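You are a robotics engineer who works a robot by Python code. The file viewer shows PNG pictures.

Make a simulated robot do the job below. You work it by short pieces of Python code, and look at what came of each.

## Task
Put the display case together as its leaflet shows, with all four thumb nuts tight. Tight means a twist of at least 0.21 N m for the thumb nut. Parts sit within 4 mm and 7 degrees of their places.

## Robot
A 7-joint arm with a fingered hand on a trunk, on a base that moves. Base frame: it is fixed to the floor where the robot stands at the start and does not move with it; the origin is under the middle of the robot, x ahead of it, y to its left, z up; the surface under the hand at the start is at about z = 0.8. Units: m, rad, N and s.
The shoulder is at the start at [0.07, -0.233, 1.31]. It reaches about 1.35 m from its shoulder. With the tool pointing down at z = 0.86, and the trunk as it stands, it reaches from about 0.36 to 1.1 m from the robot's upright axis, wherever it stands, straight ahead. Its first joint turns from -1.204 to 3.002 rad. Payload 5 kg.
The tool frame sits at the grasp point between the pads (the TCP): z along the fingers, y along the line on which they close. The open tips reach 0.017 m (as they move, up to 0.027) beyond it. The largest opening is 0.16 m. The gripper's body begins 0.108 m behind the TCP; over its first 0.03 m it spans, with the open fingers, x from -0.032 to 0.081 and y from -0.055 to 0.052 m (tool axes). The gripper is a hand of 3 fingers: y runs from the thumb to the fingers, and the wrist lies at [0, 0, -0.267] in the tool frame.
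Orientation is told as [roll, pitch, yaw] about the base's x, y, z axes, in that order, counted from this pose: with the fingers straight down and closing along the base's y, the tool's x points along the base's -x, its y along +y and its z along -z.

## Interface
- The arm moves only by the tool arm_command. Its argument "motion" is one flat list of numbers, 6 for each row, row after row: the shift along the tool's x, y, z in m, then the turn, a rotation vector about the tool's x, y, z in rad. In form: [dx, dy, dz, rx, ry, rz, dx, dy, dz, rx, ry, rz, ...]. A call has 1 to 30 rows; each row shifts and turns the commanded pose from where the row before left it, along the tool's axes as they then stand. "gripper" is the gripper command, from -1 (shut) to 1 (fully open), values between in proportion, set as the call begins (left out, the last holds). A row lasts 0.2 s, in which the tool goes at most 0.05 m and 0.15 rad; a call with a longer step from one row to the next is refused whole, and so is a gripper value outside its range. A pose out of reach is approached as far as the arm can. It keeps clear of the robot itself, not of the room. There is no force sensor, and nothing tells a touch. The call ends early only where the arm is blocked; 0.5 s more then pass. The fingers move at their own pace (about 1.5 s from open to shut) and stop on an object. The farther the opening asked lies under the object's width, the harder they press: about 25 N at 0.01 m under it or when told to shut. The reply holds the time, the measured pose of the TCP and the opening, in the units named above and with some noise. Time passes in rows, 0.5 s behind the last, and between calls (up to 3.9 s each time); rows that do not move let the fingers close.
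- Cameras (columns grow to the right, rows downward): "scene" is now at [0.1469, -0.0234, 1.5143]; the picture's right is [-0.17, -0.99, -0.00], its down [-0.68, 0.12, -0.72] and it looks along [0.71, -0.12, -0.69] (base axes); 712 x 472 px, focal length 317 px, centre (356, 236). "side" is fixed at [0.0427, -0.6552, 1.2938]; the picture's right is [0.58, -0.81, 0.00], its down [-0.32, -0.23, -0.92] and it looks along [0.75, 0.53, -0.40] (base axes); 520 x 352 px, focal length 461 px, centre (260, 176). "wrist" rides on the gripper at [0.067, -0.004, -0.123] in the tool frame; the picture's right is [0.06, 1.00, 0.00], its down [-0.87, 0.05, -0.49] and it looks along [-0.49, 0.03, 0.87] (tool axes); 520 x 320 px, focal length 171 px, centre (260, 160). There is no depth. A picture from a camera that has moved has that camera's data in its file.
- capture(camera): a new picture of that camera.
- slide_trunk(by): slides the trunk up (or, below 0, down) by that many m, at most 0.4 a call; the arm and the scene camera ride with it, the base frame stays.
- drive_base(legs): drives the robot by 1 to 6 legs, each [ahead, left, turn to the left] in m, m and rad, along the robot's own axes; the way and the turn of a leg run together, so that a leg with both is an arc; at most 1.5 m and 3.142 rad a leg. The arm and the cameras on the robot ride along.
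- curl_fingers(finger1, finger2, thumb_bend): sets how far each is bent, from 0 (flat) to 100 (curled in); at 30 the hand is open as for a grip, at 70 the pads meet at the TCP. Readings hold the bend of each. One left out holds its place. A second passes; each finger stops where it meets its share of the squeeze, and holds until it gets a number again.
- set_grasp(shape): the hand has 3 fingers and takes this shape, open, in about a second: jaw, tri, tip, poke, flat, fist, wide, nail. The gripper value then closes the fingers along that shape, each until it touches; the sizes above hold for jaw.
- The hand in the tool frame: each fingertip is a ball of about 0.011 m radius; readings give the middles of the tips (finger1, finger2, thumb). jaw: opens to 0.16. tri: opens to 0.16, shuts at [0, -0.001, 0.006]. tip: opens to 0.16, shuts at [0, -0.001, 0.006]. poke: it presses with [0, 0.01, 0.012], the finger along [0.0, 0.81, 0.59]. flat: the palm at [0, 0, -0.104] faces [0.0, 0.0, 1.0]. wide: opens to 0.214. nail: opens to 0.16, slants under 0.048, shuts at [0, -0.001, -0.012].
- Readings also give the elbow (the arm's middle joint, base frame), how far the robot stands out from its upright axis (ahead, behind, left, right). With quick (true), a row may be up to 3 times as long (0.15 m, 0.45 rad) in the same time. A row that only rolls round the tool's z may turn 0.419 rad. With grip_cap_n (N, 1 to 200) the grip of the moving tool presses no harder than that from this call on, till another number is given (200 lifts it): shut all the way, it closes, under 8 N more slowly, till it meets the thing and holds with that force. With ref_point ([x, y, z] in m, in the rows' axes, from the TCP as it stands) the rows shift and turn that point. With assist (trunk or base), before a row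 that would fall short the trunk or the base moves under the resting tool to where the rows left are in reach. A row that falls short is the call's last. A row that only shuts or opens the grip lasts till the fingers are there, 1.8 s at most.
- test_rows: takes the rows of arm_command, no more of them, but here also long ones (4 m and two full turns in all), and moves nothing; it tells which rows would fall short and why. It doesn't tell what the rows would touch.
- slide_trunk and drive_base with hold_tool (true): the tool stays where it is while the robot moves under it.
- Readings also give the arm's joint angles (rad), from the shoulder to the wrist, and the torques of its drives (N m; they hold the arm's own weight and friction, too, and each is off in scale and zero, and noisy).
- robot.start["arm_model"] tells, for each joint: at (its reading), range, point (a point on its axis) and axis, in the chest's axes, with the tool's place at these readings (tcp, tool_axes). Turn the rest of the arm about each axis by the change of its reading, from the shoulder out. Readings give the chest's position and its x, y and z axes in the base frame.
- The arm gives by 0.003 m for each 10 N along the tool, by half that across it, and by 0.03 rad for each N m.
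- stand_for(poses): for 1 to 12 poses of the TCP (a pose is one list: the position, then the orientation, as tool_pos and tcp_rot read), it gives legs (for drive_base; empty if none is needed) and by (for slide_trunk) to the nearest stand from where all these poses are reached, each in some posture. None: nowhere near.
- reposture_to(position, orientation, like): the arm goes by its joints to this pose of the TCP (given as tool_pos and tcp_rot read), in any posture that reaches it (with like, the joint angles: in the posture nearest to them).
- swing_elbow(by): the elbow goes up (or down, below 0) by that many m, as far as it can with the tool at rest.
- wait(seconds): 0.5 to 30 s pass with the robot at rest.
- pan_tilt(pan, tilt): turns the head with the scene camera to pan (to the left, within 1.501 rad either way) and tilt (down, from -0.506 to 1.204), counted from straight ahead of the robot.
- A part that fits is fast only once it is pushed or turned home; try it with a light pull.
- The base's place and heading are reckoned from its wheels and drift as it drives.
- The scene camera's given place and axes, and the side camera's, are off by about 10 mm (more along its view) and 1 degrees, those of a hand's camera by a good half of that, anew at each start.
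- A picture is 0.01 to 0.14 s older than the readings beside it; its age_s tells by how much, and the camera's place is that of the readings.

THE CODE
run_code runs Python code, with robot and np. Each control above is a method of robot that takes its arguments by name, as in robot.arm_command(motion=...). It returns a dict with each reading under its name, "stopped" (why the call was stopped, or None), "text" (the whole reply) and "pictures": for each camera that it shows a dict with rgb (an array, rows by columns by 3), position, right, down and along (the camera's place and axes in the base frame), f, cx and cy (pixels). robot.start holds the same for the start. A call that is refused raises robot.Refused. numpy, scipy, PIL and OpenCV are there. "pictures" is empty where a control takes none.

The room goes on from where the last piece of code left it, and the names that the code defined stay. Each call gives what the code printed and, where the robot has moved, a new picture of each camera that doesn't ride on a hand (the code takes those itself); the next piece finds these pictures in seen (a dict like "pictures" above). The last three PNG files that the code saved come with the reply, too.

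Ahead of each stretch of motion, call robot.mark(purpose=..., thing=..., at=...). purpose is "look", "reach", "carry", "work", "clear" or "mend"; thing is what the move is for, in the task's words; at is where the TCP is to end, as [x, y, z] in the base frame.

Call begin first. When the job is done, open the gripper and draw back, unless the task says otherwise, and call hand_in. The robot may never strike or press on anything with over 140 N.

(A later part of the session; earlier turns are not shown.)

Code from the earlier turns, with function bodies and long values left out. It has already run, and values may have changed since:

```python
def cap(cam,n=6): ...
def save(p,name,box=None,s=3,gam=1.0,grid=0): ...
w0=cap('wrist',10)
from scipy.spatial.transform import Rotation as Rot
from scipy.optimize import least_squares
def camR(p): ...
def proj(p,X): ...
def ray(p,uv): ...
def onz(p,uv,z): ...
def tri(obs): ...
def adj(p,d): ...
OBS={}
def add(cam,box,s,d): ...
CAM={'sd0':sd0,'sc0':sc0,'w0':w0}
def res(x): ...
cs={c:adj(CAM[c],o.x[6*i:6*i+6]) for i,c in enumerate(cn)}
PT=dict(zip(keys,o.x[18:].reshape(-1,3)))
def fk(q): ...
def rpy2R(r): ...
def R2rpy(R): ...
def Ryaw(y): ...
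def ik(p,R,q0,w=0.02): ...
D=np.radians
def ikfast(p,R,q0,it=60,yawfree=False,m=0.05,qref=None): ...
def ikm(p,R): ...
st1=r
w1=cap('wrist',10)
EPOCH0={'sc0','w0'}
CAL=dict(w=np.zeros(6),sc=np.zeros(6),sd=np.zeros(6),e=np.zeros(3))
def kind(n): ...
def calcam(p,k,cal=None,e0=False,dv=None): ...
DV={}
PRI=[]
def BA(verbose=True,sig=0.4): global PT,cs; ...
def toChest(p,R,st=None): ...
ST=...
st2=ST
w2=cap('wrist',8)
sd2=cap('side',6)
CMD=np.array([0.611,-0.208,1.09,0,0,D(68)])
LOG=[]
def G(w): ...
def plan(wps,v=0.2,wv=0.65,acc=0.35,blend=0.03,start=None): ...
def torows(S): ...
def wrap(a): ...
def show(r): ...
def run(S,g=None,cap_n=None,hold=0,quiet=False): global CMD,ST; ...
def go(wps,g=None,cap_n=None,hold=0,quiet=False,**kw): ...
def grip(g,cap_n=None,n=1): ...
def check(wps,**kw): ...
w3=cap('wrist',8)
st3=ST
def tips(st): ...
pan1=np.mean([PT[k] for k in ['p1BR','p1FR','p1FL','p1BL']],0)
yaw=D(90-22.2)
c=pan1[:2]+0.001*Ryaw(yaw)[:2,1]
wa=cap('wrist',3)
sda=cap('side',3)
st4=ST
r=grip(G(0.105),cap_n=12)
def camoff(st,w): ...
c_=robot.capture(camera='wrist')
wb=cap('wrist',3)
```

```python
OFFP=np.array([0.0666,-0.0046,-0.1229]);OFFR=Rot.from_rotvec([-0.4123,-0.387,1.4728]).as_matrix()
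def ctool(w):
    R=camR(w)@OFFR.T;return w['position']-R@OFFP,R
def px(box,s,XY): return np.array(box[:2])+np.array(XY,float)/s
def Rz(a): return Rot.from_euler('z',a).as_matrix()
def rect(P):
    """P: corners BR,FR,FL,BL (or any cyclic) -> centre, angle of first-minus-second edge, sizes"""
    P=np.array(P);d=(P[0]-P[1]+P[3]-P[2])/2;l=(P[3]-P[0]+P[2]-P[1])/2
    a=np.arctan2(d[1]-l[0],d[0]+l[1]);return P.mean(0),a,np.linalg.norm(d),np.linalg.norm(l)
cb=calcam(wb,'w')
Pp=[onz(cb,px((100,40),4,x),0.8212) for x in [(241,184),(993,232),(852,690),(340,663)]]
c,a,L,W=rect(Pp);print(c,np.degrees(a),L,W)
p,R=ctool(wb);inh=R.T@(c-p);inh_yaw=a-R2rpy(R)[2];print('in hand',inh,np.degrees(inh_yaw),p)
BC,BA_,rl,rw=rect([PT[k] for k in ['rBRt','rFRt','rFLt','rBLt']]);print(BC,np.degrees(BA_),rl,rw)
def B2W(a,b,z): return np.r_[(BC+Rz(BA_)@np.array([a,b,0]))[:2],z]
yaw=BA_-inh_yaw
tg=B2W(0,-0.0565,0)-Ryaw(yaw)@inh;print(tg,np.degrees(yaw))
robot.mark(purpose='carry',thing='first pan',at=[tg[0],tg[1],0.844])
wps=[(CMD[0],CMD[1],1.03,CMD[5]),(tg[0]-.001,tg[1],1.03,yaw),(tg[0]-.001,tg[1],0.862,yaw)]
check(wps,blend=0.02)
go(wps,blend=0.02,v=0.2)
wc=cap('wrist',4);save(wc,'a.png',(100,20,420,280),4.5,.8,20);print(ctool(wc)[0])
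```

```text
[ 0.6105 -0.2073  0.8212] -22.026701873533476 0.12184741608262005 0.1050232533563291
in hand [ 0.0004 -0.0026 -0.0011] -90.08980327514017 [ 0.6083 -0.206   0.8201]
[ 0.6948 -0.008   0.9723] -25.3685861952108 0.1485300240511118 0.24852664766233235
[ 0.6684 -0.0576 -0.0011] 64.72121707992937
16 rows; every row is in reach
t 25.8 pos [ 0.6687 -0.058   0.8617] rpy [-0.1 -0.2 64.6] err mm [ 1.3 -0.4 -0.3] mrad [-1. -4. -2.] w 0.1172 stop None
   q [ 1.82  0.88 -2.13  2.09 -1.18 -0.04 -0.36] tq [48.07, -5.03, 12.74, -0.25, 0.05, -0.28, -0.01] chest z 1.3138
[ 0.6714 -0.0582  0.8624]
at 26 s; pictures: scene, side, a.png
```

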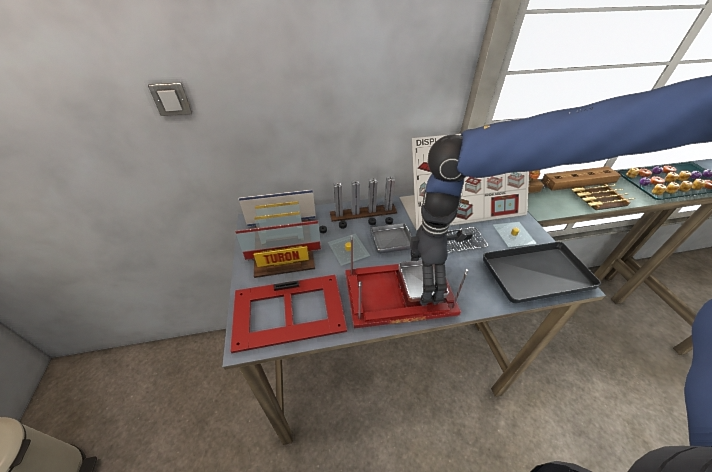

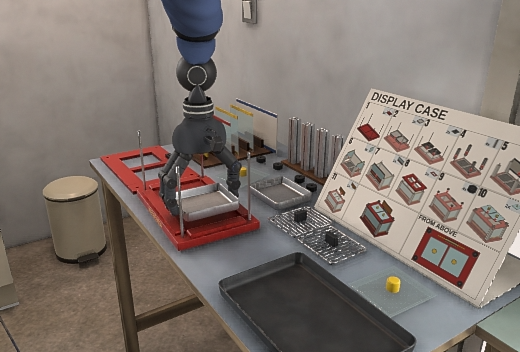

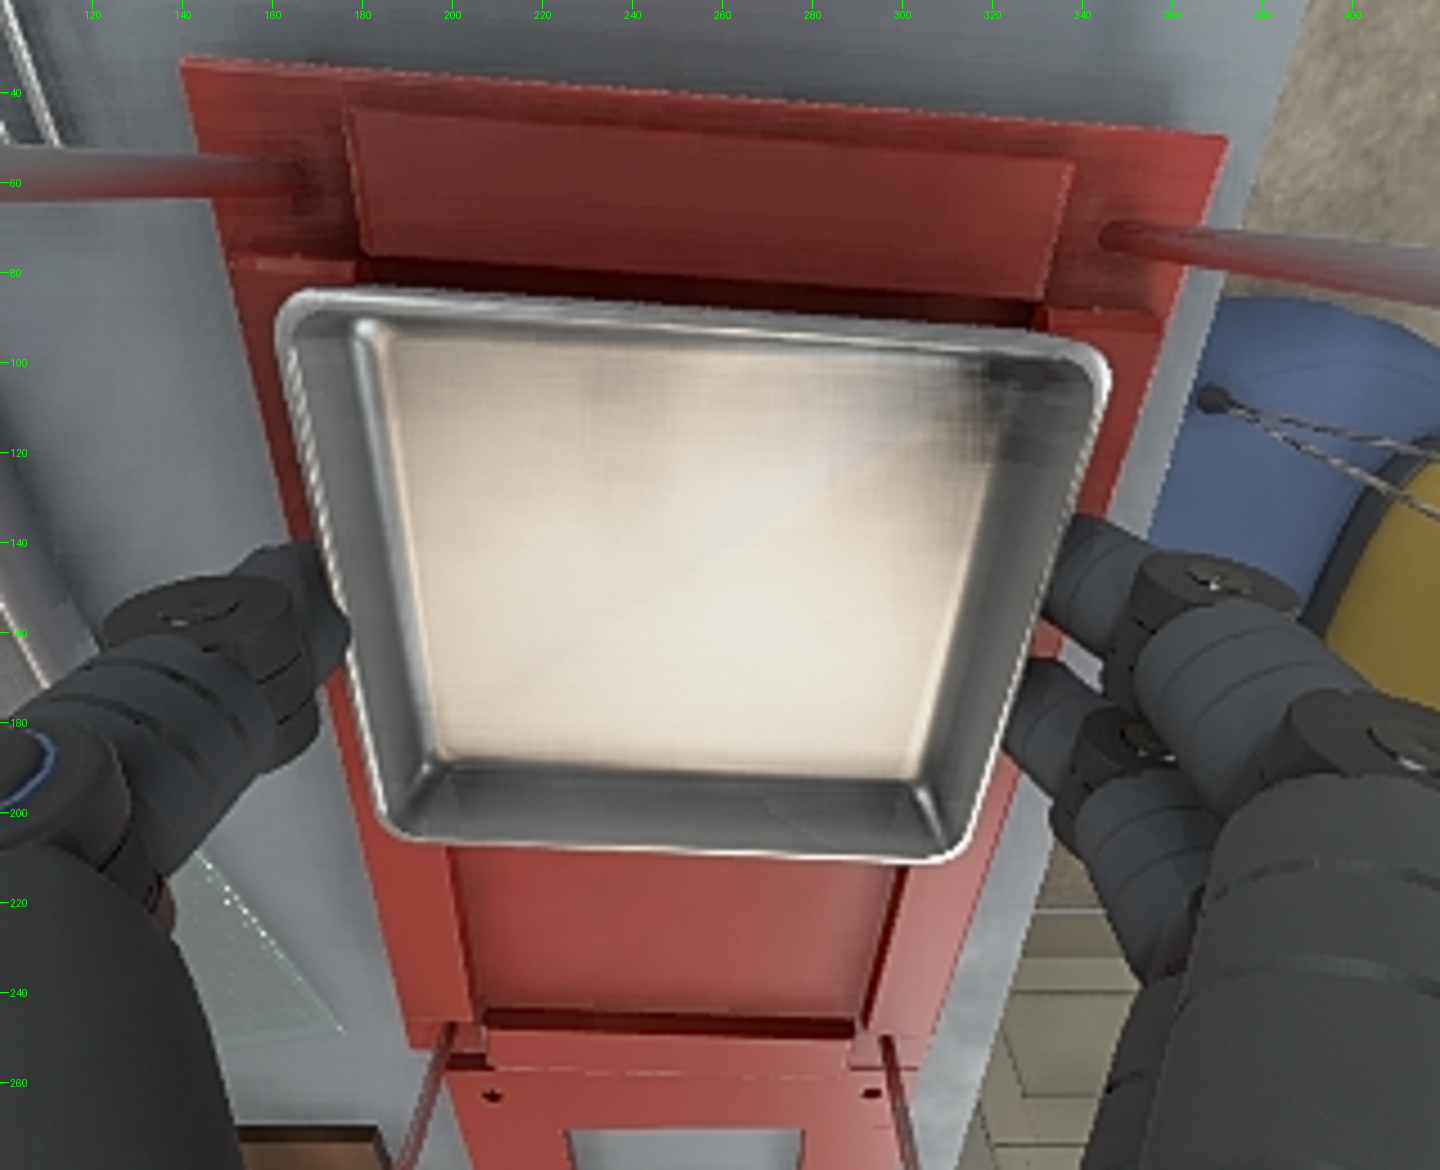

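```python
CAM['w5']=wc;WST=dict(w0=robot.start,w1=st1,w2=st2,w3=st3,w4=st4,w5=ST)
add('w5',(100,20),4.5,dict(bBR=(180,59),bFR=(1229,137),rBRb=(293,180),rFRb=(1114,236),cRBo=(343,104),cRFo=(1076,163),cRBi=(366,252),cRFi=(1043,299),rBLb=(450,1029),rFLb=(887,1041),hBR=(492,1096),hFR=(872,1093),bBL=(411,1048)))
import inspect
def BA(verbose=True,sig=0.4,pv=.001):
    global PT,cs
    keys=[k for k in OBS if len(OBS[k])>1];cn=[c for c in CAM if any(c in OBS[k] for k in keys)]
    mv=[c for c in cn if kind(c)!='sd']
    cs={c:calcam(CAM[c],kind(c),e0=c in EPOCH0) for c in cn}
    X0=np.array([tri([(cs[c],uv) for c,uv in OBS[k].items()]) for k in keys]);ki={k:i for i,k in enumerate(keys)}
    idx={c:[i for i,k in enumerate(keys) if c in OBS[k]] for c in cn};uvs={c:np.array([OBS[keys[i]][c] for i in idx[c]]) for c in cn}
    n0=21+6*len(mv)
    def un(x):
        cal=dict(w=x[:6],sc=x[6:12],sd=x[12:18],e=x[18:21]);dv={c:x[21+6*i:27+6*i] for i,c in enumerate(mv)}
        return cal,dv,{c:calcam(CAM[c],kind(c),cal,c in EPOCH0,dv.get(c)) for c in cn},x[n0:].reshape(-1,3)
    def res(x):
        cal,dv,cs,X=un(x);r=[((proj(cs[c],X[idx[c]])-uvs[c])/sig).ravel() for c in cn]
        r=[np.sign(a)*np.sqrt(2*(np.sqrt(1+a*a)-1)) for a in r]
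        r+=[cal['w']/np.array([.004,.004,.006,.007,.007,.007]),cal['sc']/np.array([.007,.007,.012,.012,.012,.012]),cal['sd']/np.array([.02,.02,.02,.02,.02,.02]),cal['e']/np.array([.015,.015,.02])]
        r+=[dv[c]/np.array([pv]*3+[.0015]*3) for c in mv]
        for f in PRI: r.append(np.atleast_1d(f({k:X[i] for k,i in ki.items()})))
        return np.concatenate(r)
    x0=np.r_[CAL['w'],CAL['sc'],CAL['sd'],CAL['e'],np.concatenate([DV.get(c,np.zeros(6)) for c in mv]),X0.ravel()]
    o=least_squares(res,x0,x_scale=0.003,max_nfev=30)
    cal,dv,cs,X=un(o.x);CAL.update(cal);DV.update(dv);PT=dict(zip(keys,X))
    C=np.linalg.inv(o.jac.T@o.jac);sd=np.sqrt(np.diag(C))
    print('cal',CAL,'\nsd w',sd[:6],'cost',o.cost,len(o.fun)-len(o.x))
    if verbose:
        for i,k in enumerate(keys):
            if verbose is True or k in verbose: print(k,PT[k],(sd[n0+3*i:n0+3*i+3]*1e3).round(1),{c:(proj(cs[c],PT[k])-uv).round(1).tolist() for c,uv in OBS[k].items() if np.abs(proj(cs[c],PT[k])-uv).max()>.55})
BA([k for k in OBS if k[0] in 'rbc'],pv=.002)
for c in WST: print(c,'fit corr',(camR(CAM[c])@DV[c][:3]*1e3).round(1),(DV[c][3:]*1e3).round(1),' toolpos-cam',((np.array(WST[c]['tool_pos'])-ctool(CAM[c])[0])*1e3).round(1))
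```

```text
cal {'w': array([ 0.0036, -0.0041,  0.0019, -0.0069,  0.0046, -0.0013]), 'sc': array([ 0.0018, -0.007 , -0.0137, -0.0001,  0.0168, -0.0022]), 'sd': array([-0.007 ,  0.0081, -0.021 , -0.0028,  0.0071,  0.0005]), 'e': array([-0.0043,  0.0046, -0.0128])} 
sd w [0.0014 0.0024 0.004  0.0016 0.0027 0.0043] cost 104.49266842033518 359
rFRt [ 0.5754 -0.0878  0.9728] [1.5 1.6 4.6] {}
rFRb [ 0.5758 -0.0881  0.8215] [1.5 1.6 4.9] {'sd0': [0.2, 0.6], 'sc1': [-0.8, -0.1]}
rBRt [ 0.7092 -0.1517  0.9724] [1.7 1.6 4.6] {'w1': [1.0, 0.4], 'w2': [0.7, -0.1]}
rBRb [ 0.711  -0.1512  0.8218] [1.7 1.6 4.9] {'sd0': [-0.6, -0.0]}
rFLt [0.6814 0.1363 0.9726] [2.3 2.5 4.7] {'w2': [0.1, -0.9]}
rFLb [0.681  0.1353 0.8231] [2.2 2.5 4.9] {}
rBLt [0.8154 0.0727 0.9711] [2.4 2.5 4.7] {'sc1': [-0.2, -1.0], 'w1': [-1.2, -0.4]}
rBLb [0.8144 0.0717 0.8244] [2.9 3.1 5.2] {}
bFR [ 0.5547 -0.0965  0.8209] [1.5 1.5 4.9] {'w2': [0.1, 1.0]}
bBR [ 0.7184 -0.1728  0.8209] [1.7 1.6 4.9] {}
bFL [0.6746 0.1574 0.8192] [2.4 2.6 5. ] {'sc0': [-0.0, -0.9]}
bBL [0.837  0.0806 0.8205] [2.5 2.6 5. ] {'sd0': [-0.5, -0.7]}
bpL [1.1888 0.2497 0.928 ] [4.7 4.4 5. ] {'sc0': [0.0, -0.7]}
bpR [1.1036 0.0362 0.9287] [3.9 3.4 5. ] {}
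bBR0 [ 0.7191 -0.1723  0.8035] [2.4 2.  5.3] {}
bFR0 [ 0.5553 -0.0956  0.8029] [1.6 1.8 5. ] {'w3': [-1.0, 0.1]}
cRBo [ 0.6934 -0.1557  0.8287] [1.6 1.6 4.9] {'sd0': [0.7, 0.5], 'w4': [-0.4, 0.6]}
cRFo [ 0.5834 -0.1034  0.8284] [1.5 1.5 4.9] {'w3': [0.5, 0.7]}
cRBi [ 0.7023 -0.1358  0.829 ] [1.7 1.6 4.9] {'w5': [0.6, 0.0]}
cRFi [ 0.5925 -0.0841  0.829 ] [1.6 1.6 4.9] {}
w0 fit corr [0.3 0.4 0.6] [-0.1  0.6  0.2]  toolpos-cam [0.3 0.7 1.6]
w1 fit corr [-0.1  0.7 -1.2] [ 0.1  0.6 -1.1]  toolpos-cam [-2.  -1.2 -0.4]
w2 fit corr [ 0.5  1.1 -0.4] [-0.3 -1.3  0.1]  toolpos-cam [-0.4  1.8  0.4]
w3 fit corr [ 0.5 -0.6  0.8] [ 0.8 -0.1  1.1]  toolpos-cam [-0.5 -0.8 -0.2]
w4 fit corr [ 0.5 -0.2  0.1] [-0.1 -0.1  0.4]  toolpos-cam [-0.3  0.5 -1.2]
w5 fit corr [-1.5 -1.  -0.5] [-0.8  0.6 -0.7]  toolpos-cam [-2.7  0.2 -0.7]
at 26 s; pictures: none, as the robot has not moved
```

```python
BC,BA_,rl,rw=rect([(PT[k+'t']+PT[k+'b'])/2 for k in ['rBR','rFR','rFL','rBL']]);print(BC,np.degrees(BA_),rl,rw)
def W2B(P): return np.r_[(Rz(-BA_)@(np.array(P)-BC))[:2],P[2]]
for k in PT:
    if k[0] in 'rc' or k[:2] in('bB','bF'): print(k,W2B(PT[k]))
zc=.8285
for nm,c,box,s,xy,z in [('div top near B','w3',(185,215),11,(322,186),zc),('div top near F','w3',(185,215),11,(1050,240),zc),('div bot near B','w3',(185,215),11,(325,156),.821),('left curb in B','w5',(100,20),4.5,(484,1028),zc),('left curb in F','w5',(100,20),4.5,(855,1037),zc),('back curb in','w5',(100,20),4.5,(355,262),zc),('back curb in2','w5',(100,20),4.5,(447,850),zc),('front curb in','w5',(100,20),4.5,(1048,310),zc),('front curb in2','w5',(100,20),4.5,(907,872),zc),('back curb out','w5',(100,20),4.5,(228,256),zc),('front curb out','w5',(100,20),4.5,(1160,315),zc)]:
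    print(nm,W2B(onz(cs[c],px(box,s,xy),z)))
def carry(P,c0,c1): return (np.array(P)-c0['position'])@camR(c0)@camR(c1).T+c1['position']
Pp=[onz(cs['w4'],px((100,40),4,x),0.8212) for x in [(241,184),(993,232),(852,690),(340,663)]]
Pn=carry(Pp,cs['w4'],cs['w5']);print([W2B(p) for p in Pn]);c,a,L,W=rect(Pn);print(W2B(c),np.degrees(a-BA_))
```

```text
[ 0.6955 -0.0079  0.8975] -25.252898596250862 0.14835917999725662 0.24719199498742703
rFRt [-0.0745 -0.1235  0.9728]
rFRb [-0.074  -0.1236  0.8215]
rBRt [ 0.0738 -0.1242  0.9724]
rBRb [ 0.0752 -0.123   0.8218]
rFLt [-0.0742  0.1244  0.9726]
rFLb [-0.0741  0.1233  0.8231]
rBLt [0.0741 0.124  0.9711]
rBLb [0.0737 0.1227 0.8244]
bFR [-0.0894 -0.1402  0.8209]
bBR [ 0.0911 -0.1394  0.8209]
bFL [-0.0893  0.1406  0.8192]
bBL [0.0903 0.1404 0.8205]
bBR0 [ 0.0916 -0.1387  0.8035]
bFR0 [-0.0894 -0.1391  0.8029]
cRBo [ 0.0612 -0.1346  0.8287]
cRFo [-0.0606 -0.1342  0.8284]
cRBi [ 0.0608 -0.1128  0.829 ]
cRFi [-0.0606 -0.1129  0.829 ]
div top near B [ 0.0625 -0.0022  0.8285]
div top near F [-0.0628 -0.0023  0.8285]
div bot near B [ 0.0636 -0.0001  0.821 ]
left curb in B [0.0607 0.1146 0.8285]
left curb in F [-0.0606  0.1125  0.8285]
back curb in [ 0.0637 -0.111   0.8285]
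back curb in2 [0.0636 0.0347 0.8285]
front curb in [-0.0624 -0.111   0.8285]
front curb in2 [-0.0635  0.0356  0.8285]
back curb out [ 0.086  -0.1105  0.8285]
front curb out [-0.0834 -0.1115  0.8285]
[array([ 0.0619, -0.1093,  0.8628]), array([-0.0601, -0.1097,  0.8628]), array([-0.0599, -0.0036,  0.863 ]), array([ 0.0622, -0.0052,  0.8629])]
[ 0.001  -0.057   0.8629] -0.19990441313899238
at 26 s; pictures: none, as the robot has not moved
```

```python
d=Rz(BA_)@np.array([-0.001,-0.0005,0])
p=CMD[:3]+d
go([(p[0],p[1],p[2]-0.004,CMD[5]+D(.2)),(p[0],p[1],p[2]-0.016,CMD[5]+D(.2))],v=0.04,blend=0.003)
robot.mark(purpose='clear',thing='first pan',at=[p[0],p[1],p[2]-0.016])
grip(G(0.134))
wd=cap('wrist',3);save(wd,'a.png',(100,20,420,280),4.5,.8,20)
add('w1',(225,35),6,dict(p2FR=(483,761),p2FL=(751,767),p2BL=(690,943),p2BR=(447,940)))
add('sd0',(80,90),5.5,dict(p2BL=(1113,474),p2BR=(1277,569),p2FR=(1084,626)))
add('sc1',(330,190),6,dict(p2BL=(243,218),p2BR=(455,196),p2FR=(514,315),p2FL=(290,355),LfL=(515,233)))
add('w2',(140,20),4.6,dict(p2FR=(230,573),p2FL=(256,749),LfL=(74,492)))
add('w3',(0,0),3,dict(LfL=(293,485),p2FL=(498,708)))
add('w1',(225,35),6,dict(LfL=(377,882)))
add('w1',(0,0),3,dict(LfLt=(892,942)));add('sc0',(130,130),3.5,dict(LfLt=(880,40)))
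BA([k for k in OBS if k[:2] in('p2','Lf')],pv=.0015)
print(rect([PT[k] for k in ['p2BR','p2FR','p2FL','p2BL']]))
```

```text
t 26.6 pos [ 0.6677 -0.0558  0.8474] rpy [ 0.1 -0.1 64.6] err mm [1.4 1.9 1.4] mrad [ 1. -2. -5.] w 0.1172 stop None
   q [ 1.8   0.87 -2.13  2.09 -1.17 -0.06 -0.37] tq [46.8, -4.83, 12.6, 0.33, 0.1, -0.13, 0.0] chest z 1.3139
t 28.1 pos [ 0.667 -0.056  0.846] rpy [-0.1 -0.2 64.6] err mm [0.7 1.7 0. ] mrad [-1. -4. -5.] w 0.1362 stop None
   q [ 1.8   0.87 -2.13  2.09 -1.16 -0.06 -0.37] tq [47.29, -5.1, 11.75, -0.26, 0.09, -0.24, -0.06] chest z 1.3138
cal {'w': array([ 0.0036, -0.0043,  0.0017, -0.0073,  0.0045, -0.0005]), 'sc': array([ 0.0014, -0.0069, -0.015 ,  0.0004,  0.017 , -0.0015]), 'sd': array([-0.0077,  0.0087, -0.022 , -0.0022,  0.0078,  0.0004]), 'e': array([-0.0046,  0.0042, -0.0126])} 
sd w [0.0011 0.0023 0.004  0.0016 0.0026 0.0041] cost 113.12132869643388 381
p2 [ 1.0521 -0.0949  0.9374] [2.9 2.6 4.8] {}
p2FR [ 0.8057 -0.1597  0.8226] [1.8 1.7 4.9] {}
p2FL [ 0.8511 -0.0474  0.8209] [2.1 2.  4.9] {}
p2BL [ 0.9457 -0.085   0.8218] [2.5 2.3 5. ] {}
p2BR [ 0.9002 -0.198   0.8213] [2.4 2.  5. ] {}
LfL [ 0.8704 -0.2213  0.8038] [2.2 1.8 5. ] {}
LfLt [ 1.0076 -0.2775  1.0638] [7.8 2.8 5.4] {}
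(array([ 0.8757, -0.1225,  0.8217]), np.float64(-0.38274961638712274), np.float64(0.10190251616057983), np.float64(0.12146384089225279))
at 28 s; pictures: scene, side, a.png
```

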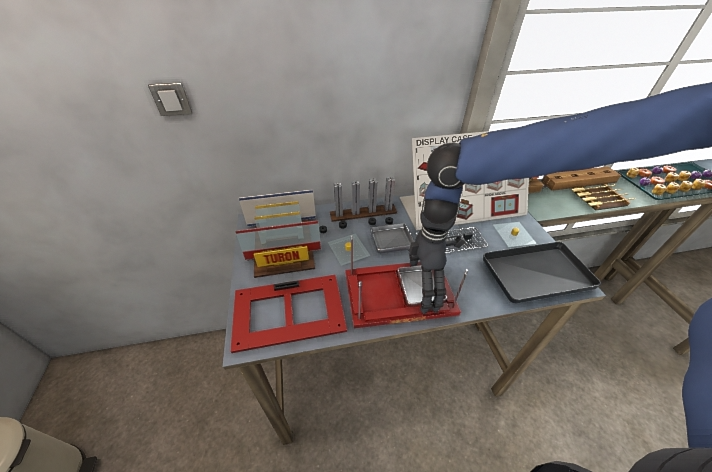

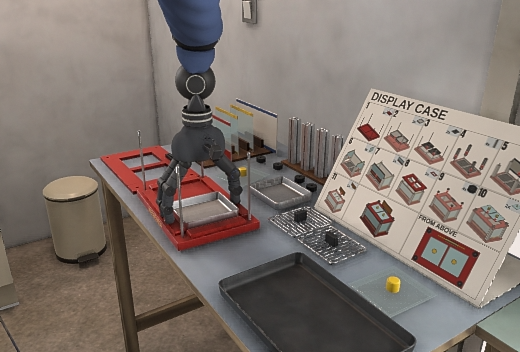

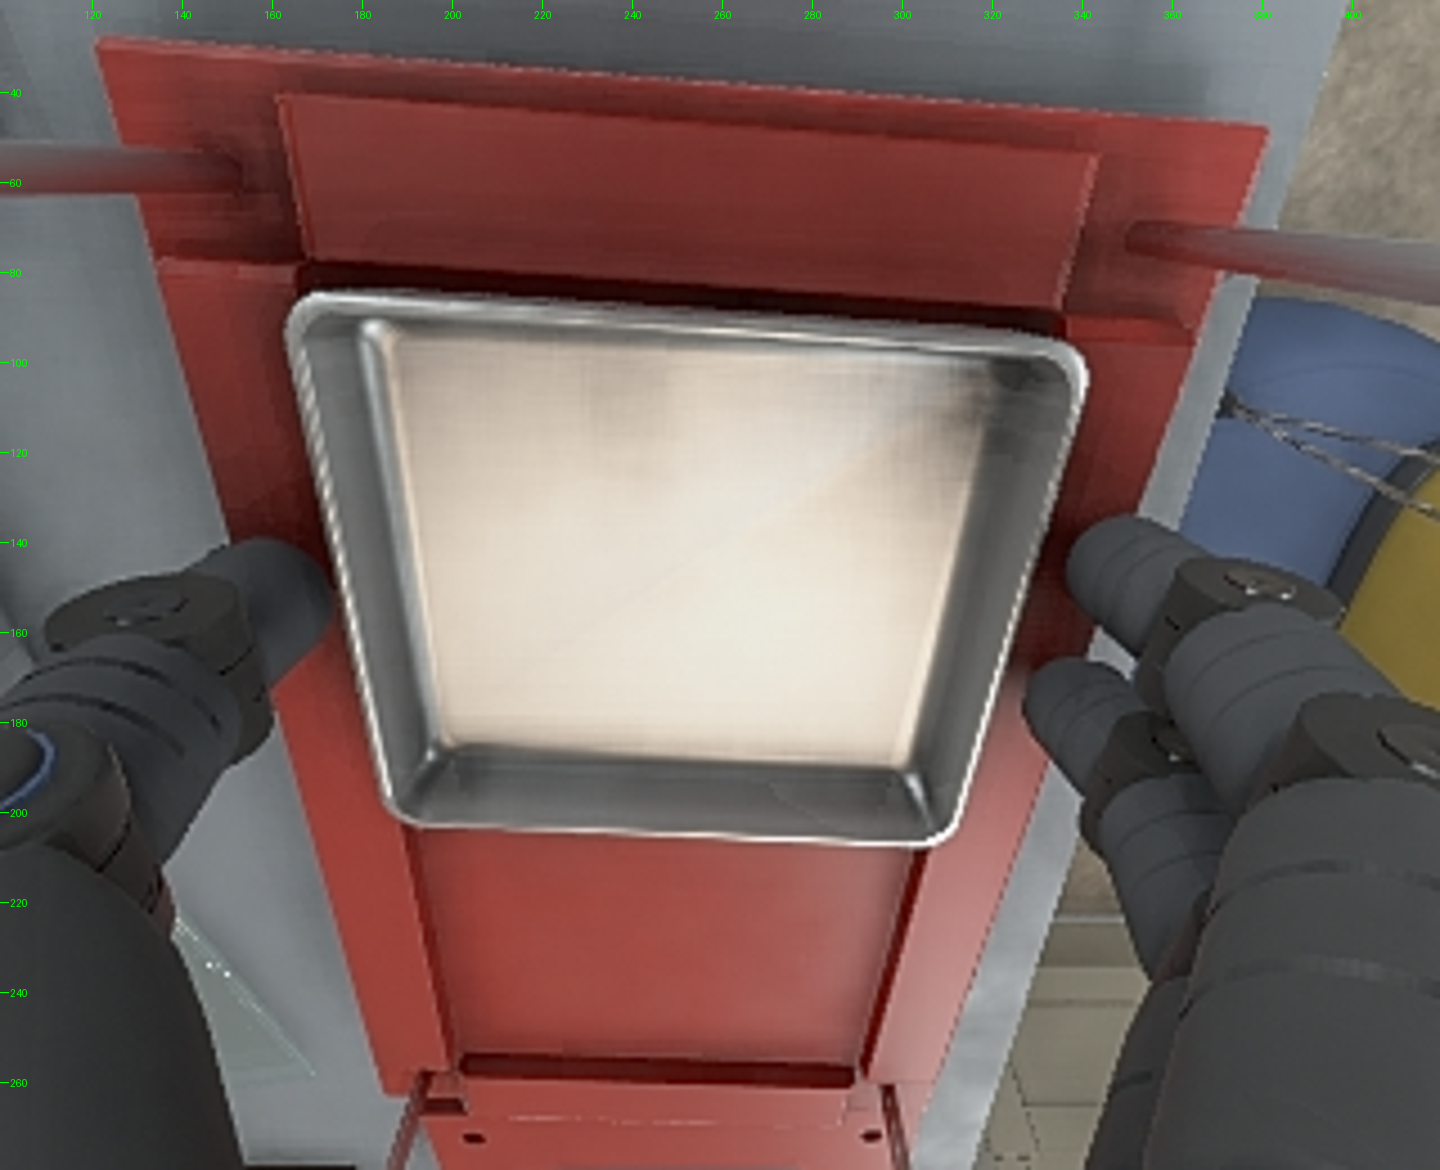

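```python
def pnp(w,pairs,k='w',pv=.002,pr=.002,pr_=True):
    c0=calcam(w,k);X=np.array([PT[a] if isinstance(a,str) else a for a,b in pairs]);U=np.array([b for a,b in pairs])
    f=lambda d: np.r_[((proj(adj(c0,d),X)-U)/.4).ravel(),d[:3]/pv,d[3:]/pr]
    o=least_squares(f,np.zeros(6),x_scale=.001,loss='soft_l1');c=adj(c0,o.x)
    if pr_: print('pnp shift mm',((c['position']-c0['position'])*1e3).round(1),'mrad',(o.x[3:]*1e3).round(1),'rms',np.sqrt(np.mean((proj(c,X)-U)**2)).round(2))
    return c
def pairs(box,s,d): return [(k,px(box,s,v)) for k,v in d.items()]
c=pnp(wd,pairs((100,20),4.5,dict(bBR=(95,37),bFR=(1270,128),cRBo=(275,95),cRFo=(1099,156),cRBi=(304,257),cRFi=(1063,305),rFRb=(1140,235),rBRb=(226,172),hBR=(473,1137),hFR=(871,1135),bBL=(384,1093))))
print('moved',Rz(-BA_)@(c['position']-cs['w5']['position']),Rot.from_matrix(camR(c)@camR(cs['w5']).T).as_rotvec(),'reported',Rz(-BA_)@(wd['position']-wc['position']))
def fitrect(c,uvs,L,W,x0):
    def mod(x): return x[:3]+np.array([[L/2,-W/2,0],[-L/2,-W/2,0],[-L/2,W/2,0],[L/2,W/2,0]])@Rot.from_rotvec(x[3:]).as_matrix().T
    o=least_squares(lambda x:(proj(c,mod(x))-np.array(uvs)).ravel(),x0,x_scale=.001);return o.x,mod(o.x)
x,M=fitrect(c,[px((100,20),4.5,v) for v in [(283,301),(1092,352),(943,848),(391,820)]],0.122,0.105,np.r_[B2W(0,-.057,.84),0,0,BA_]);print(W2B(x[:3]),np.degrees(x[3:]),M[:,2])
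x,M=fitrect(cs['w4'],[px((100,40),4,x) for x in [(241,184),(993,232),(852,690),(340,663)]],0.122,0.105,np.r_[.61,-.2,.82,0,0,BA_]);print(x[:3],np.degrees(x[3:]),M[:,2])
```

```text
pnp shift mm [-0.7 -0.2  0.2] mrad [-1.2  0.3  0.3] rms 0.54
moved [-0.0034  0.0004 -0.016 ] [-0.0005 -0.0021  0.0008] reported [-0.0038 -0.0005 -0.0167]
[-0.0008 -0.0553  0.8412] [ -0.2641   0.5503 -25.1472] [0.841  0.842  0.8414 0.8403]
[ 0.611  -0.2068  0.8212] [  0.2509   0.7412 -21.826 ] [0.8203 0.8219 0.8221 0.8205]
at 28 s; pictures: none, as the robot has not moved
```

```python
P2c,P2a,_,_=rect([PT[k] for k in ['p2BR','p2FR','p2FL','p2BL']])
def inP2(P): return Rz(-P2a)@(P-P2c)
for nm,c,box,s,xy,z in [('rack1 FL','w2',(140,20),4.6,(306,519),.808),('rack1 BL','w2',(140,20),4.6,(98,510),.808),('lid FR','w2',(140,20),4.6,(277,772),.808),('lid BR','w2',(140,20),4.6,(121,796),.808),('lid FL','w2',(140,20),4.6,(325,880),.808),('lid BL','w2',(140,20),4.6,(186,898),.808)]:
    P=onz(cs[c],px(box,s,xy),z);print(nm,P,inP2(P))
for k in['LfL','n3','n4']:print(k,inP2(PT[k]))
```

```text
rack1 FL [ 0.7588 -0.1693  0.808 ] [-0.091  -0.087  -0.0137]
rack1 BL [ 0.8615 -0.2089  0.808 ] [ 0.0192 -0.0854 -0.0137]
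lid FR [ 0.8565 -0.0196  0.808 ] [-0.0562  0.0883 -0.0137]
lid BR [ 0.9633 -0.0343  0.808 ] [ 0.0483  0.1146 -0.0137]
lid FL [0.871  0.0782 0.808 ] [-0.0793  0.1845 -0.0137]
lid BL [0.9737 0.0627 0.808 ] [ 0.0217  0.2084 -0.0137]
LfL [ 0.032  -0.0936 -0.0179]
n3 [ 0.0945  0.0438 -0.0065]
n4 [ 0.0867 -0.0147 -0.0057]
at 28 s; pictures: none, as the robot has not moved
```

```python
yaw=P2a;c=P2c+Rz(P2a)@np.array([0,0.0015,0])
robot.mark(purpose='reach',thing='second pan',at=[c[0],c[1],0.8215])
wps=[(CMD[0],CMD[1],1.025,CMD[5]),(c[0]-.01,c[1],1.025,yaw),(c[0],c[1],0.96,yaw),(c[0],c[1],0.865,yaw)]
check(wps)
go(wps,blend=[0.025,0.04,.02,.02],v=0.22)
wa=cap('wrist',1)
grip(G(0.128))
wb=cap('wrist',4);print(ctool(wa)[0],ctool(wb)[0],ST['fingertips'])
save(wb,'a.png',(80,20,440,300),4,.8,20)
```

```text
25 rows; every row is in reach
t 33.1 pos [ 0.8766 -0.1226  0.8638] rpy [  0.    0.  -21.8] err mm [ 0.4 -1.4 -1.2] mrad [0. 0. 3.] w 0.1315 stop None
   q [ 1.77  0.62 -2.09  1.54 -1.17  0.17  0.89] tq [62.87, -2.59, 12.96, -3.33, 0.08, -0.2, -0.08] chest z 1.3104
t 33.8 pos [ 0.8767 -0.1225  0.864 ] rpy [  0.   -0.1 -21.8] err mm [ 0.5 -1.3 -1. ] mrad [ 0. -1.  3.] w 0.1302 stop None
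   q [ 1.77  0.62 -2.09  1.55 -1.17  0.16  0.89] tq [61.97, -2.98, 12.85, -3.11, 0.07, -0.16, -0.05] chest z 1.3103
[ 0.8775 -0.1223  0.8636] [ 0.8776 -0.1222  0.8638] [[0.0148, 0.0744, 0.0062], [-0.0143, 0.0739, 0.007], [-0.0005, -0.0723, 0.0061]]
at 34 s; pictures: scene, side, a.png
```

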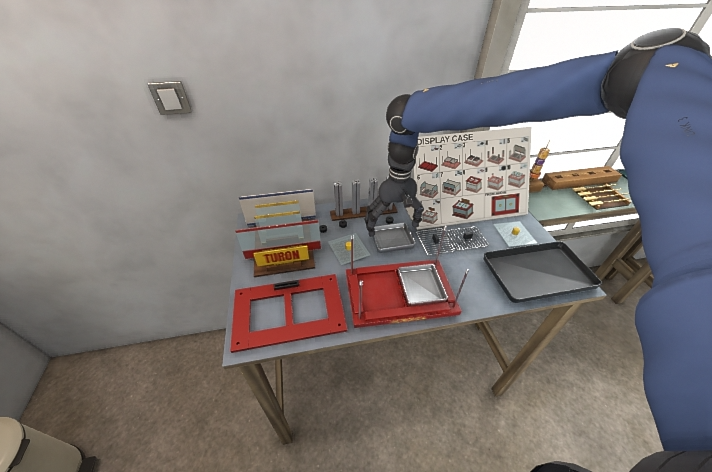

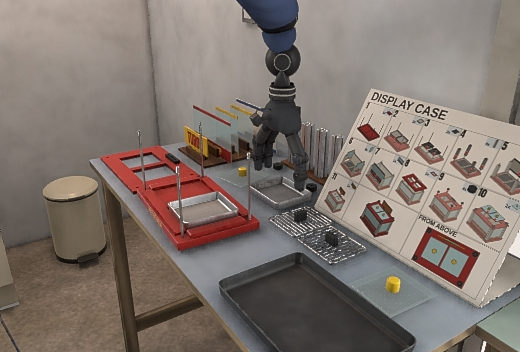

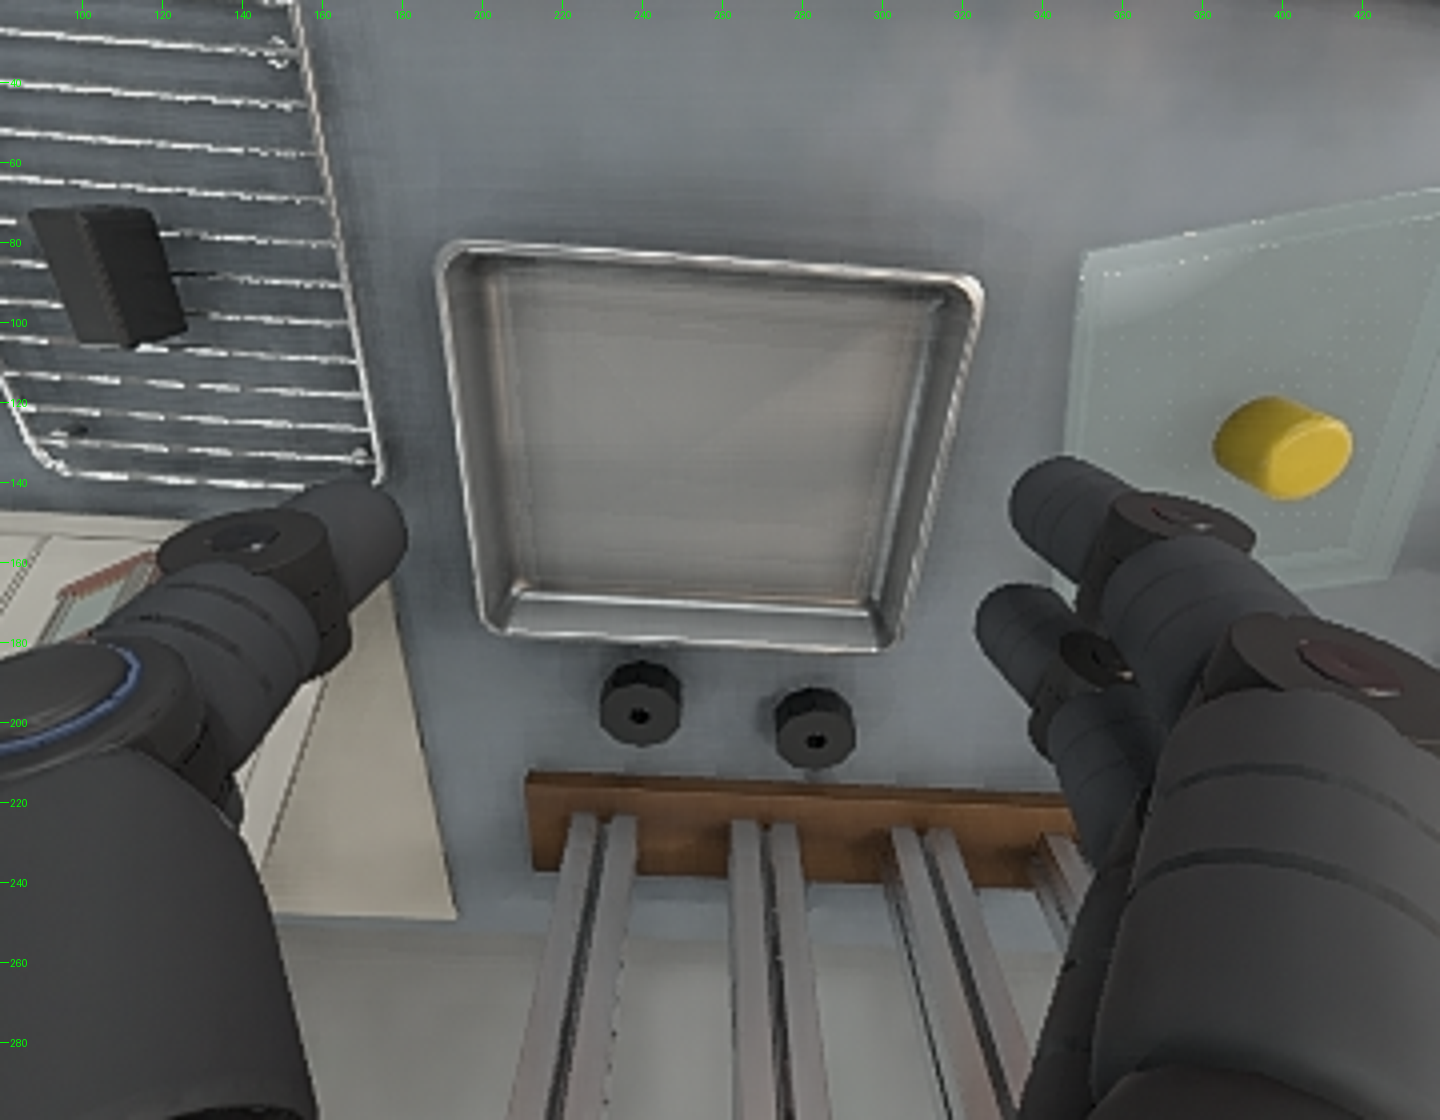

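```python
CAM['w6']=wb;WST['w6']=ST
add('w6',(80,20),4,dict(p2FR=(436,243),p2FL=(986,281),p2BL=(894,653),p2BR=(485,630),n4=(640,714),n3=(816,740),kL=(1311,456)))
BA([k for k in OBS if k[:2] in('p2','n3','n4','kL')],pv=.0015)
def toolcam(cal=None):
    p=dict(wb);p['position']=OFFP.copy();p['right'],p['down'],p['along']=OFFR.T;return adj(p,CAL['w'])
tc=toolcam();print(tc['position'])
for xy in [(352,535),(1065,510),(1023,628)]: print(onz(tc,px((80,20),4,xy),0.006))
def ttool(c):
    tc=toolcam();R=camR(c)@camR(tc).T;return c['position']-R@tc['position'],R
p,R=ttool(cs['w6']);print(p,R2rpy(R))
Pp=[onz(cs['w6'],px((80,20),4,x),.8215) for x in [(485,630),(436,243),(986,281),(894,653)]]
c,a,L,W=rect(Pp);print(c,np.degrees(a),L,W,'in tool',R.T@(c-p),np.degrees(a-R2rpy(R)[2]))
print('rack edge',[R.T@(onz(cs['w6'],px((80,20),4,x),.808)-p) for x in [(383,465),(350,300)]])
for l in LOG[-5:]: print(l[1]['gripper_width'],l[1]['fingertips'],l[1]['bend'])
```

```text
cal {'w': array([ 0.0035, -0.0044,  0.0016, -0.0077,  0.0044, -0.0003]), 'sc': array([ 0.0015, -0.0069, -0.0147,  0.0008,  0.0171, -0.0011]), 'sd': array([-0.0078,  0.0089, -0.0222, -0.0018,  0.008 ,  0.0006]), 'e': array([-0.0046,  0.0042, -0.0127])} 
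sd w [0.001  0.0023 0.0039 0.0015 0.0022 0.0035] cost 118.35121133026618 395
n3 [ 0.9795 -0.1176  0.8156] [2.  1.6 4.8] {}
n4 [ 0.9502 -0.1688  0.8163] [1.7 1.6 4.8] {}
kL [0.9149 0.0204 0.827 ] [2.  1.9 4.8] {'w3': [0.1, 2.2]}
p2 [ 1.052  -0.0952  0.9377] [2.4 2.  4.8] {}
p2FR [ 0.8071 -0.1593  0.8214] [1.1 1.2 4.7] {'sc1': [-0.7, 0.7], 'w2': [-0.6, -0.3]}
p2FL [ 0.8515 -0.0477  0.821 ] [1.4 1.4 4.7] {}
p2BL [ 0.9459 -0.0863  0.8225] [2.  1.6 4.9] {'w1': [-0.6, 0.5]}
p2BR [ 0.902  -0.1976  0.8207] [1.4 1.4 4.7] {'sc1': [-0.8, -0.5]}
[ 0.0698 -0.0012 -0.1194]
[-0.0009 -0.0722  0.006 ]
[0.014  0.0731 0.006 ]
[-0.0154  0.0729  0.006 ]
[ 0.8774 -0.1222  0.8636] [ 0.0013 -0.001  -0.3788]
[ 0.8768 -0.1227  0.8215] -21.96940621552745 0.10242730277437145 0.11959984786408043 in tool [ 0.0005 -0.0007  0.0421] -0.2680426576328579
rack edge [array([-0.0064, -0.0875,  0.0554]), array([ 0.0362, -0.0877,  0.0554])]
0.1172 [[0.0155, 0.068, 0.0054], [-0.0142, 0.068, 0.0052], [0.0004, -0.0719, 0.0044]] [41.0, 41.0, 40.0]
0.1172 [[0.0155, 0.068, 0.0054], [-0.0142, 0.068, 0.0052], [0.0004, -0.0719, 0.0044]] [41.0, 41.0, 40.0]
0.1362 [[0.0144, 0.0778, 0.0065], [-0.0152, 0.0776, 0.0062], [-0.0003, -0.0788, 0.0052]] [36.0, 36.0, 36.0]
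0.1315 [[0.0155, 0.0769, 0.0065], [-0.0151, 0.0771, 0.0063], [-0.0003, -0.0788, 0.0052]] [37.0, 37.0, 37.0]
0.1302 [[0.0148, 0.0744, 0.0062], [-0.0143, 0.0739, 0.007], [-0.0005, -0.0723, 0.0061]] [38.0, 38.0, 38.0]
at 34 s; pictures: none, as the robot has not moved
```

```python
def rel(dw,dyaw=0): return (CMD[0]+dw[0],CMD[1]+dw[1],CMD[2]+dw[2],CMD[5]+dyaw)
go([rel([0,-0.0003,0.8208-p[2]],D(-.25))],g=G(0.133),v=0.07)
print(ST['fingertips'])
grip(G(0.105),cap_n=12);print(ST['fingertips'])
wb=cap('wrist',3);save(wb,'a.png',(100,40,420,260),4,.8,20)
```

```text
t 35.1 pos [ 0.8763 -0.1221  0.8206] rpy [  0.1  -0.1 -22.2] err mm [ 0.1 -0.6 -1.6] mrad [ 2. -1. -1.] w 0.1326 stop None
   q [ 1.72  0.61 -2.11  1.52 -1.12  0.13  0.9 ] tq [63.17, -1.76, 13.09, -2.89, 0.05, -0.28, 0.05] chest z 1.3145
[[0.0155, 0.0767, 0.0073], [-0.015, 0.0763, 0.0066], [-0.0002, -0.0775, 0.0047]]
t 36.4 pos [ 0.8763 -0.1223  0.8208] rpy [  0.    0.  -22.3] err mm [ 0.1 -0.8 -1.4] mrad [ 0.  0. -2.] w 0.1192 stop None
   q [ 1.72  0.61 -2.11  1.52 -1.12  0.13  0.9 ] tq [62.56, -2.43, 13.03, -3.09, -0.03, -0.18, 0.01] chest z 1.3144
[[0.0153, 0.0693, 0.0067], [-0.0152, 0.0702, 0.0066], [-0.0006, -0.0707, 0.0066]]
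at 36 s; pictures: scene, side, a.png
```

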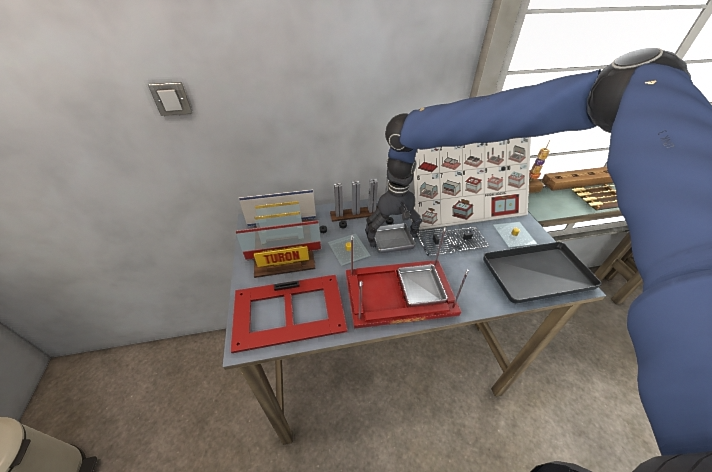

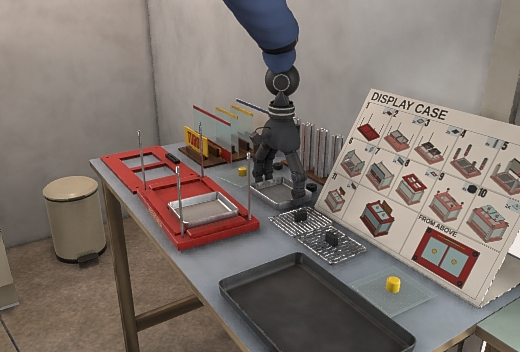

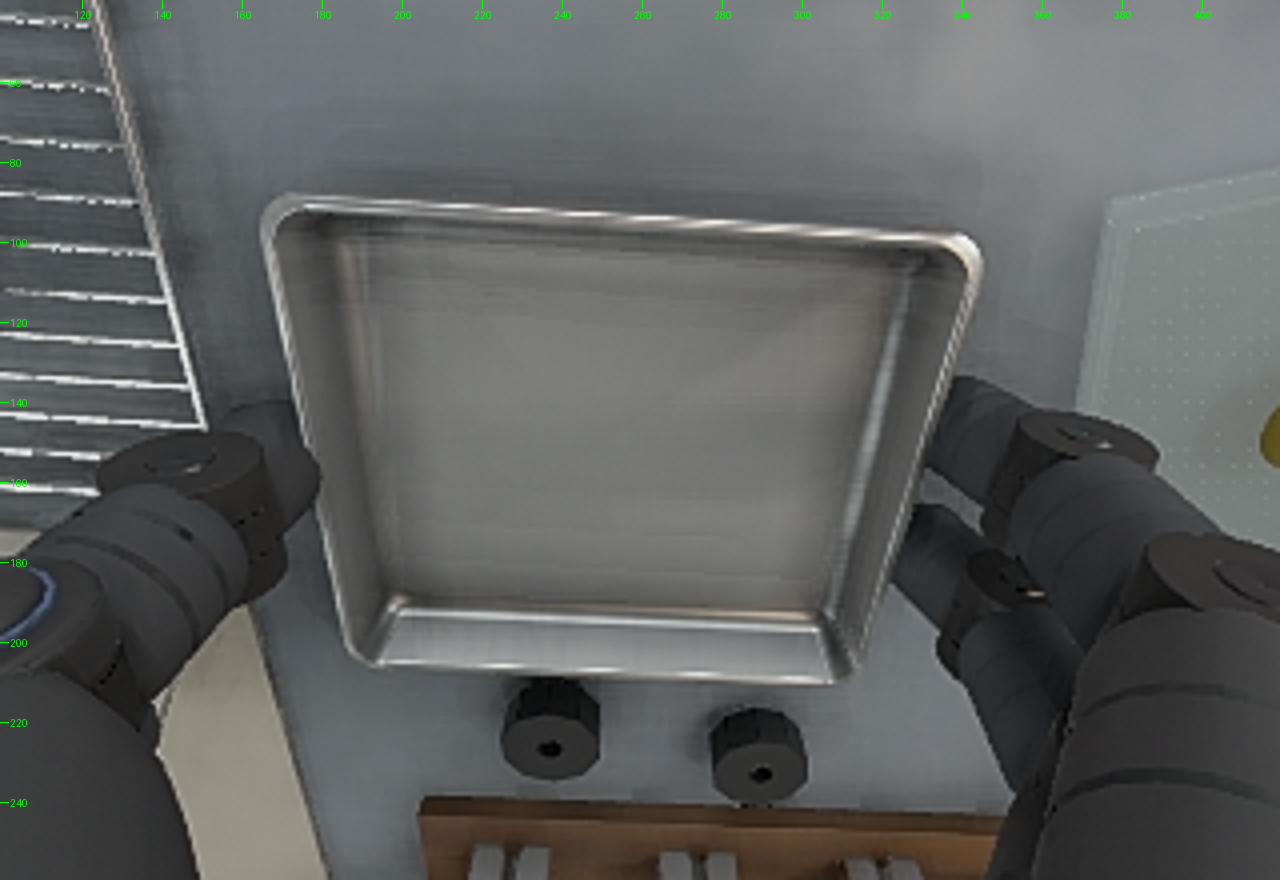

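```python
CAM['w7']=wb;WST['w7']=ST
add('w7',(100,40),4,dict(n4=(549,747),n3=(761,774)))
cg=pnp(wb,pairs((100,40),4,dict(n4=(549,747),n3=(761,774))))
Pp=[onz(cg,px((100,40),4,x),.8215) for x in [(353,660),(257,201),(988,243),(853,688)]]
c,a,L,W=rect(Pp);p,R=ttool(cg);inh=R.T@(c-p);inh_yaw=a-R2rpy(R)[2];print(c,L,W,inh,np.degrees(inh_yaw))
yaw=BA_+np.pi/2-inh_yaw
tg=B2W(0,0.0572,0)-Ryaw(yaw)@inh;print(tg,np.degrees(yaw))
robot.mark(purpose='carry',thing='second pan',at=[tg[0],tg[1],0.846])
wps=[(CMD[0],CMD[1],1.03,CMD[5]),(tg[0]-.001,tg[1],1.03,yaw),(tg[0]-.001,tg[1],0.86,yaw)]
check(wps,blend=0.02)
go(wps,blend=0.02,v=0.2,hold=2)
wc=cap('wrist',4);save(wc,'a.png',(100,0,420,280),4.5,.8,20);print(ctool(wc)[0])
```

```text
pnp shift mm [ 0.4  0.2 -1.2] mrad [ 0.2 -0.1 -0.2] rms 0.17
[ 0.8771 -0.1238  0.8215] 0.1024045364881377 0.11976514133196958 [-0.0008 -0.0011 -0.0007] 0.04678770788151613
[ 0.7185  0.0436 -0.0007] 64.70031369586762
26 rows; every row is in reach
t 42.2 pos [0.7169 0.0455 0.8615] rpy [ 0.  -0.2 64.7] err mm [-0.6  1.9  1.5] mrad [ 0. -3. -0.] w 0.1193 stop None
   q [ 1.86  0.64 -2.18  2.09 -1.08 -0.01 -0.15] tq [52.9, -3.23, 11.75, -0.47, 0.02, -0.19, 0.0] chest z 1.3127
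[0.717  0.0438 0.86  ]
at 42 s; pictures: scene, side, a.png
```

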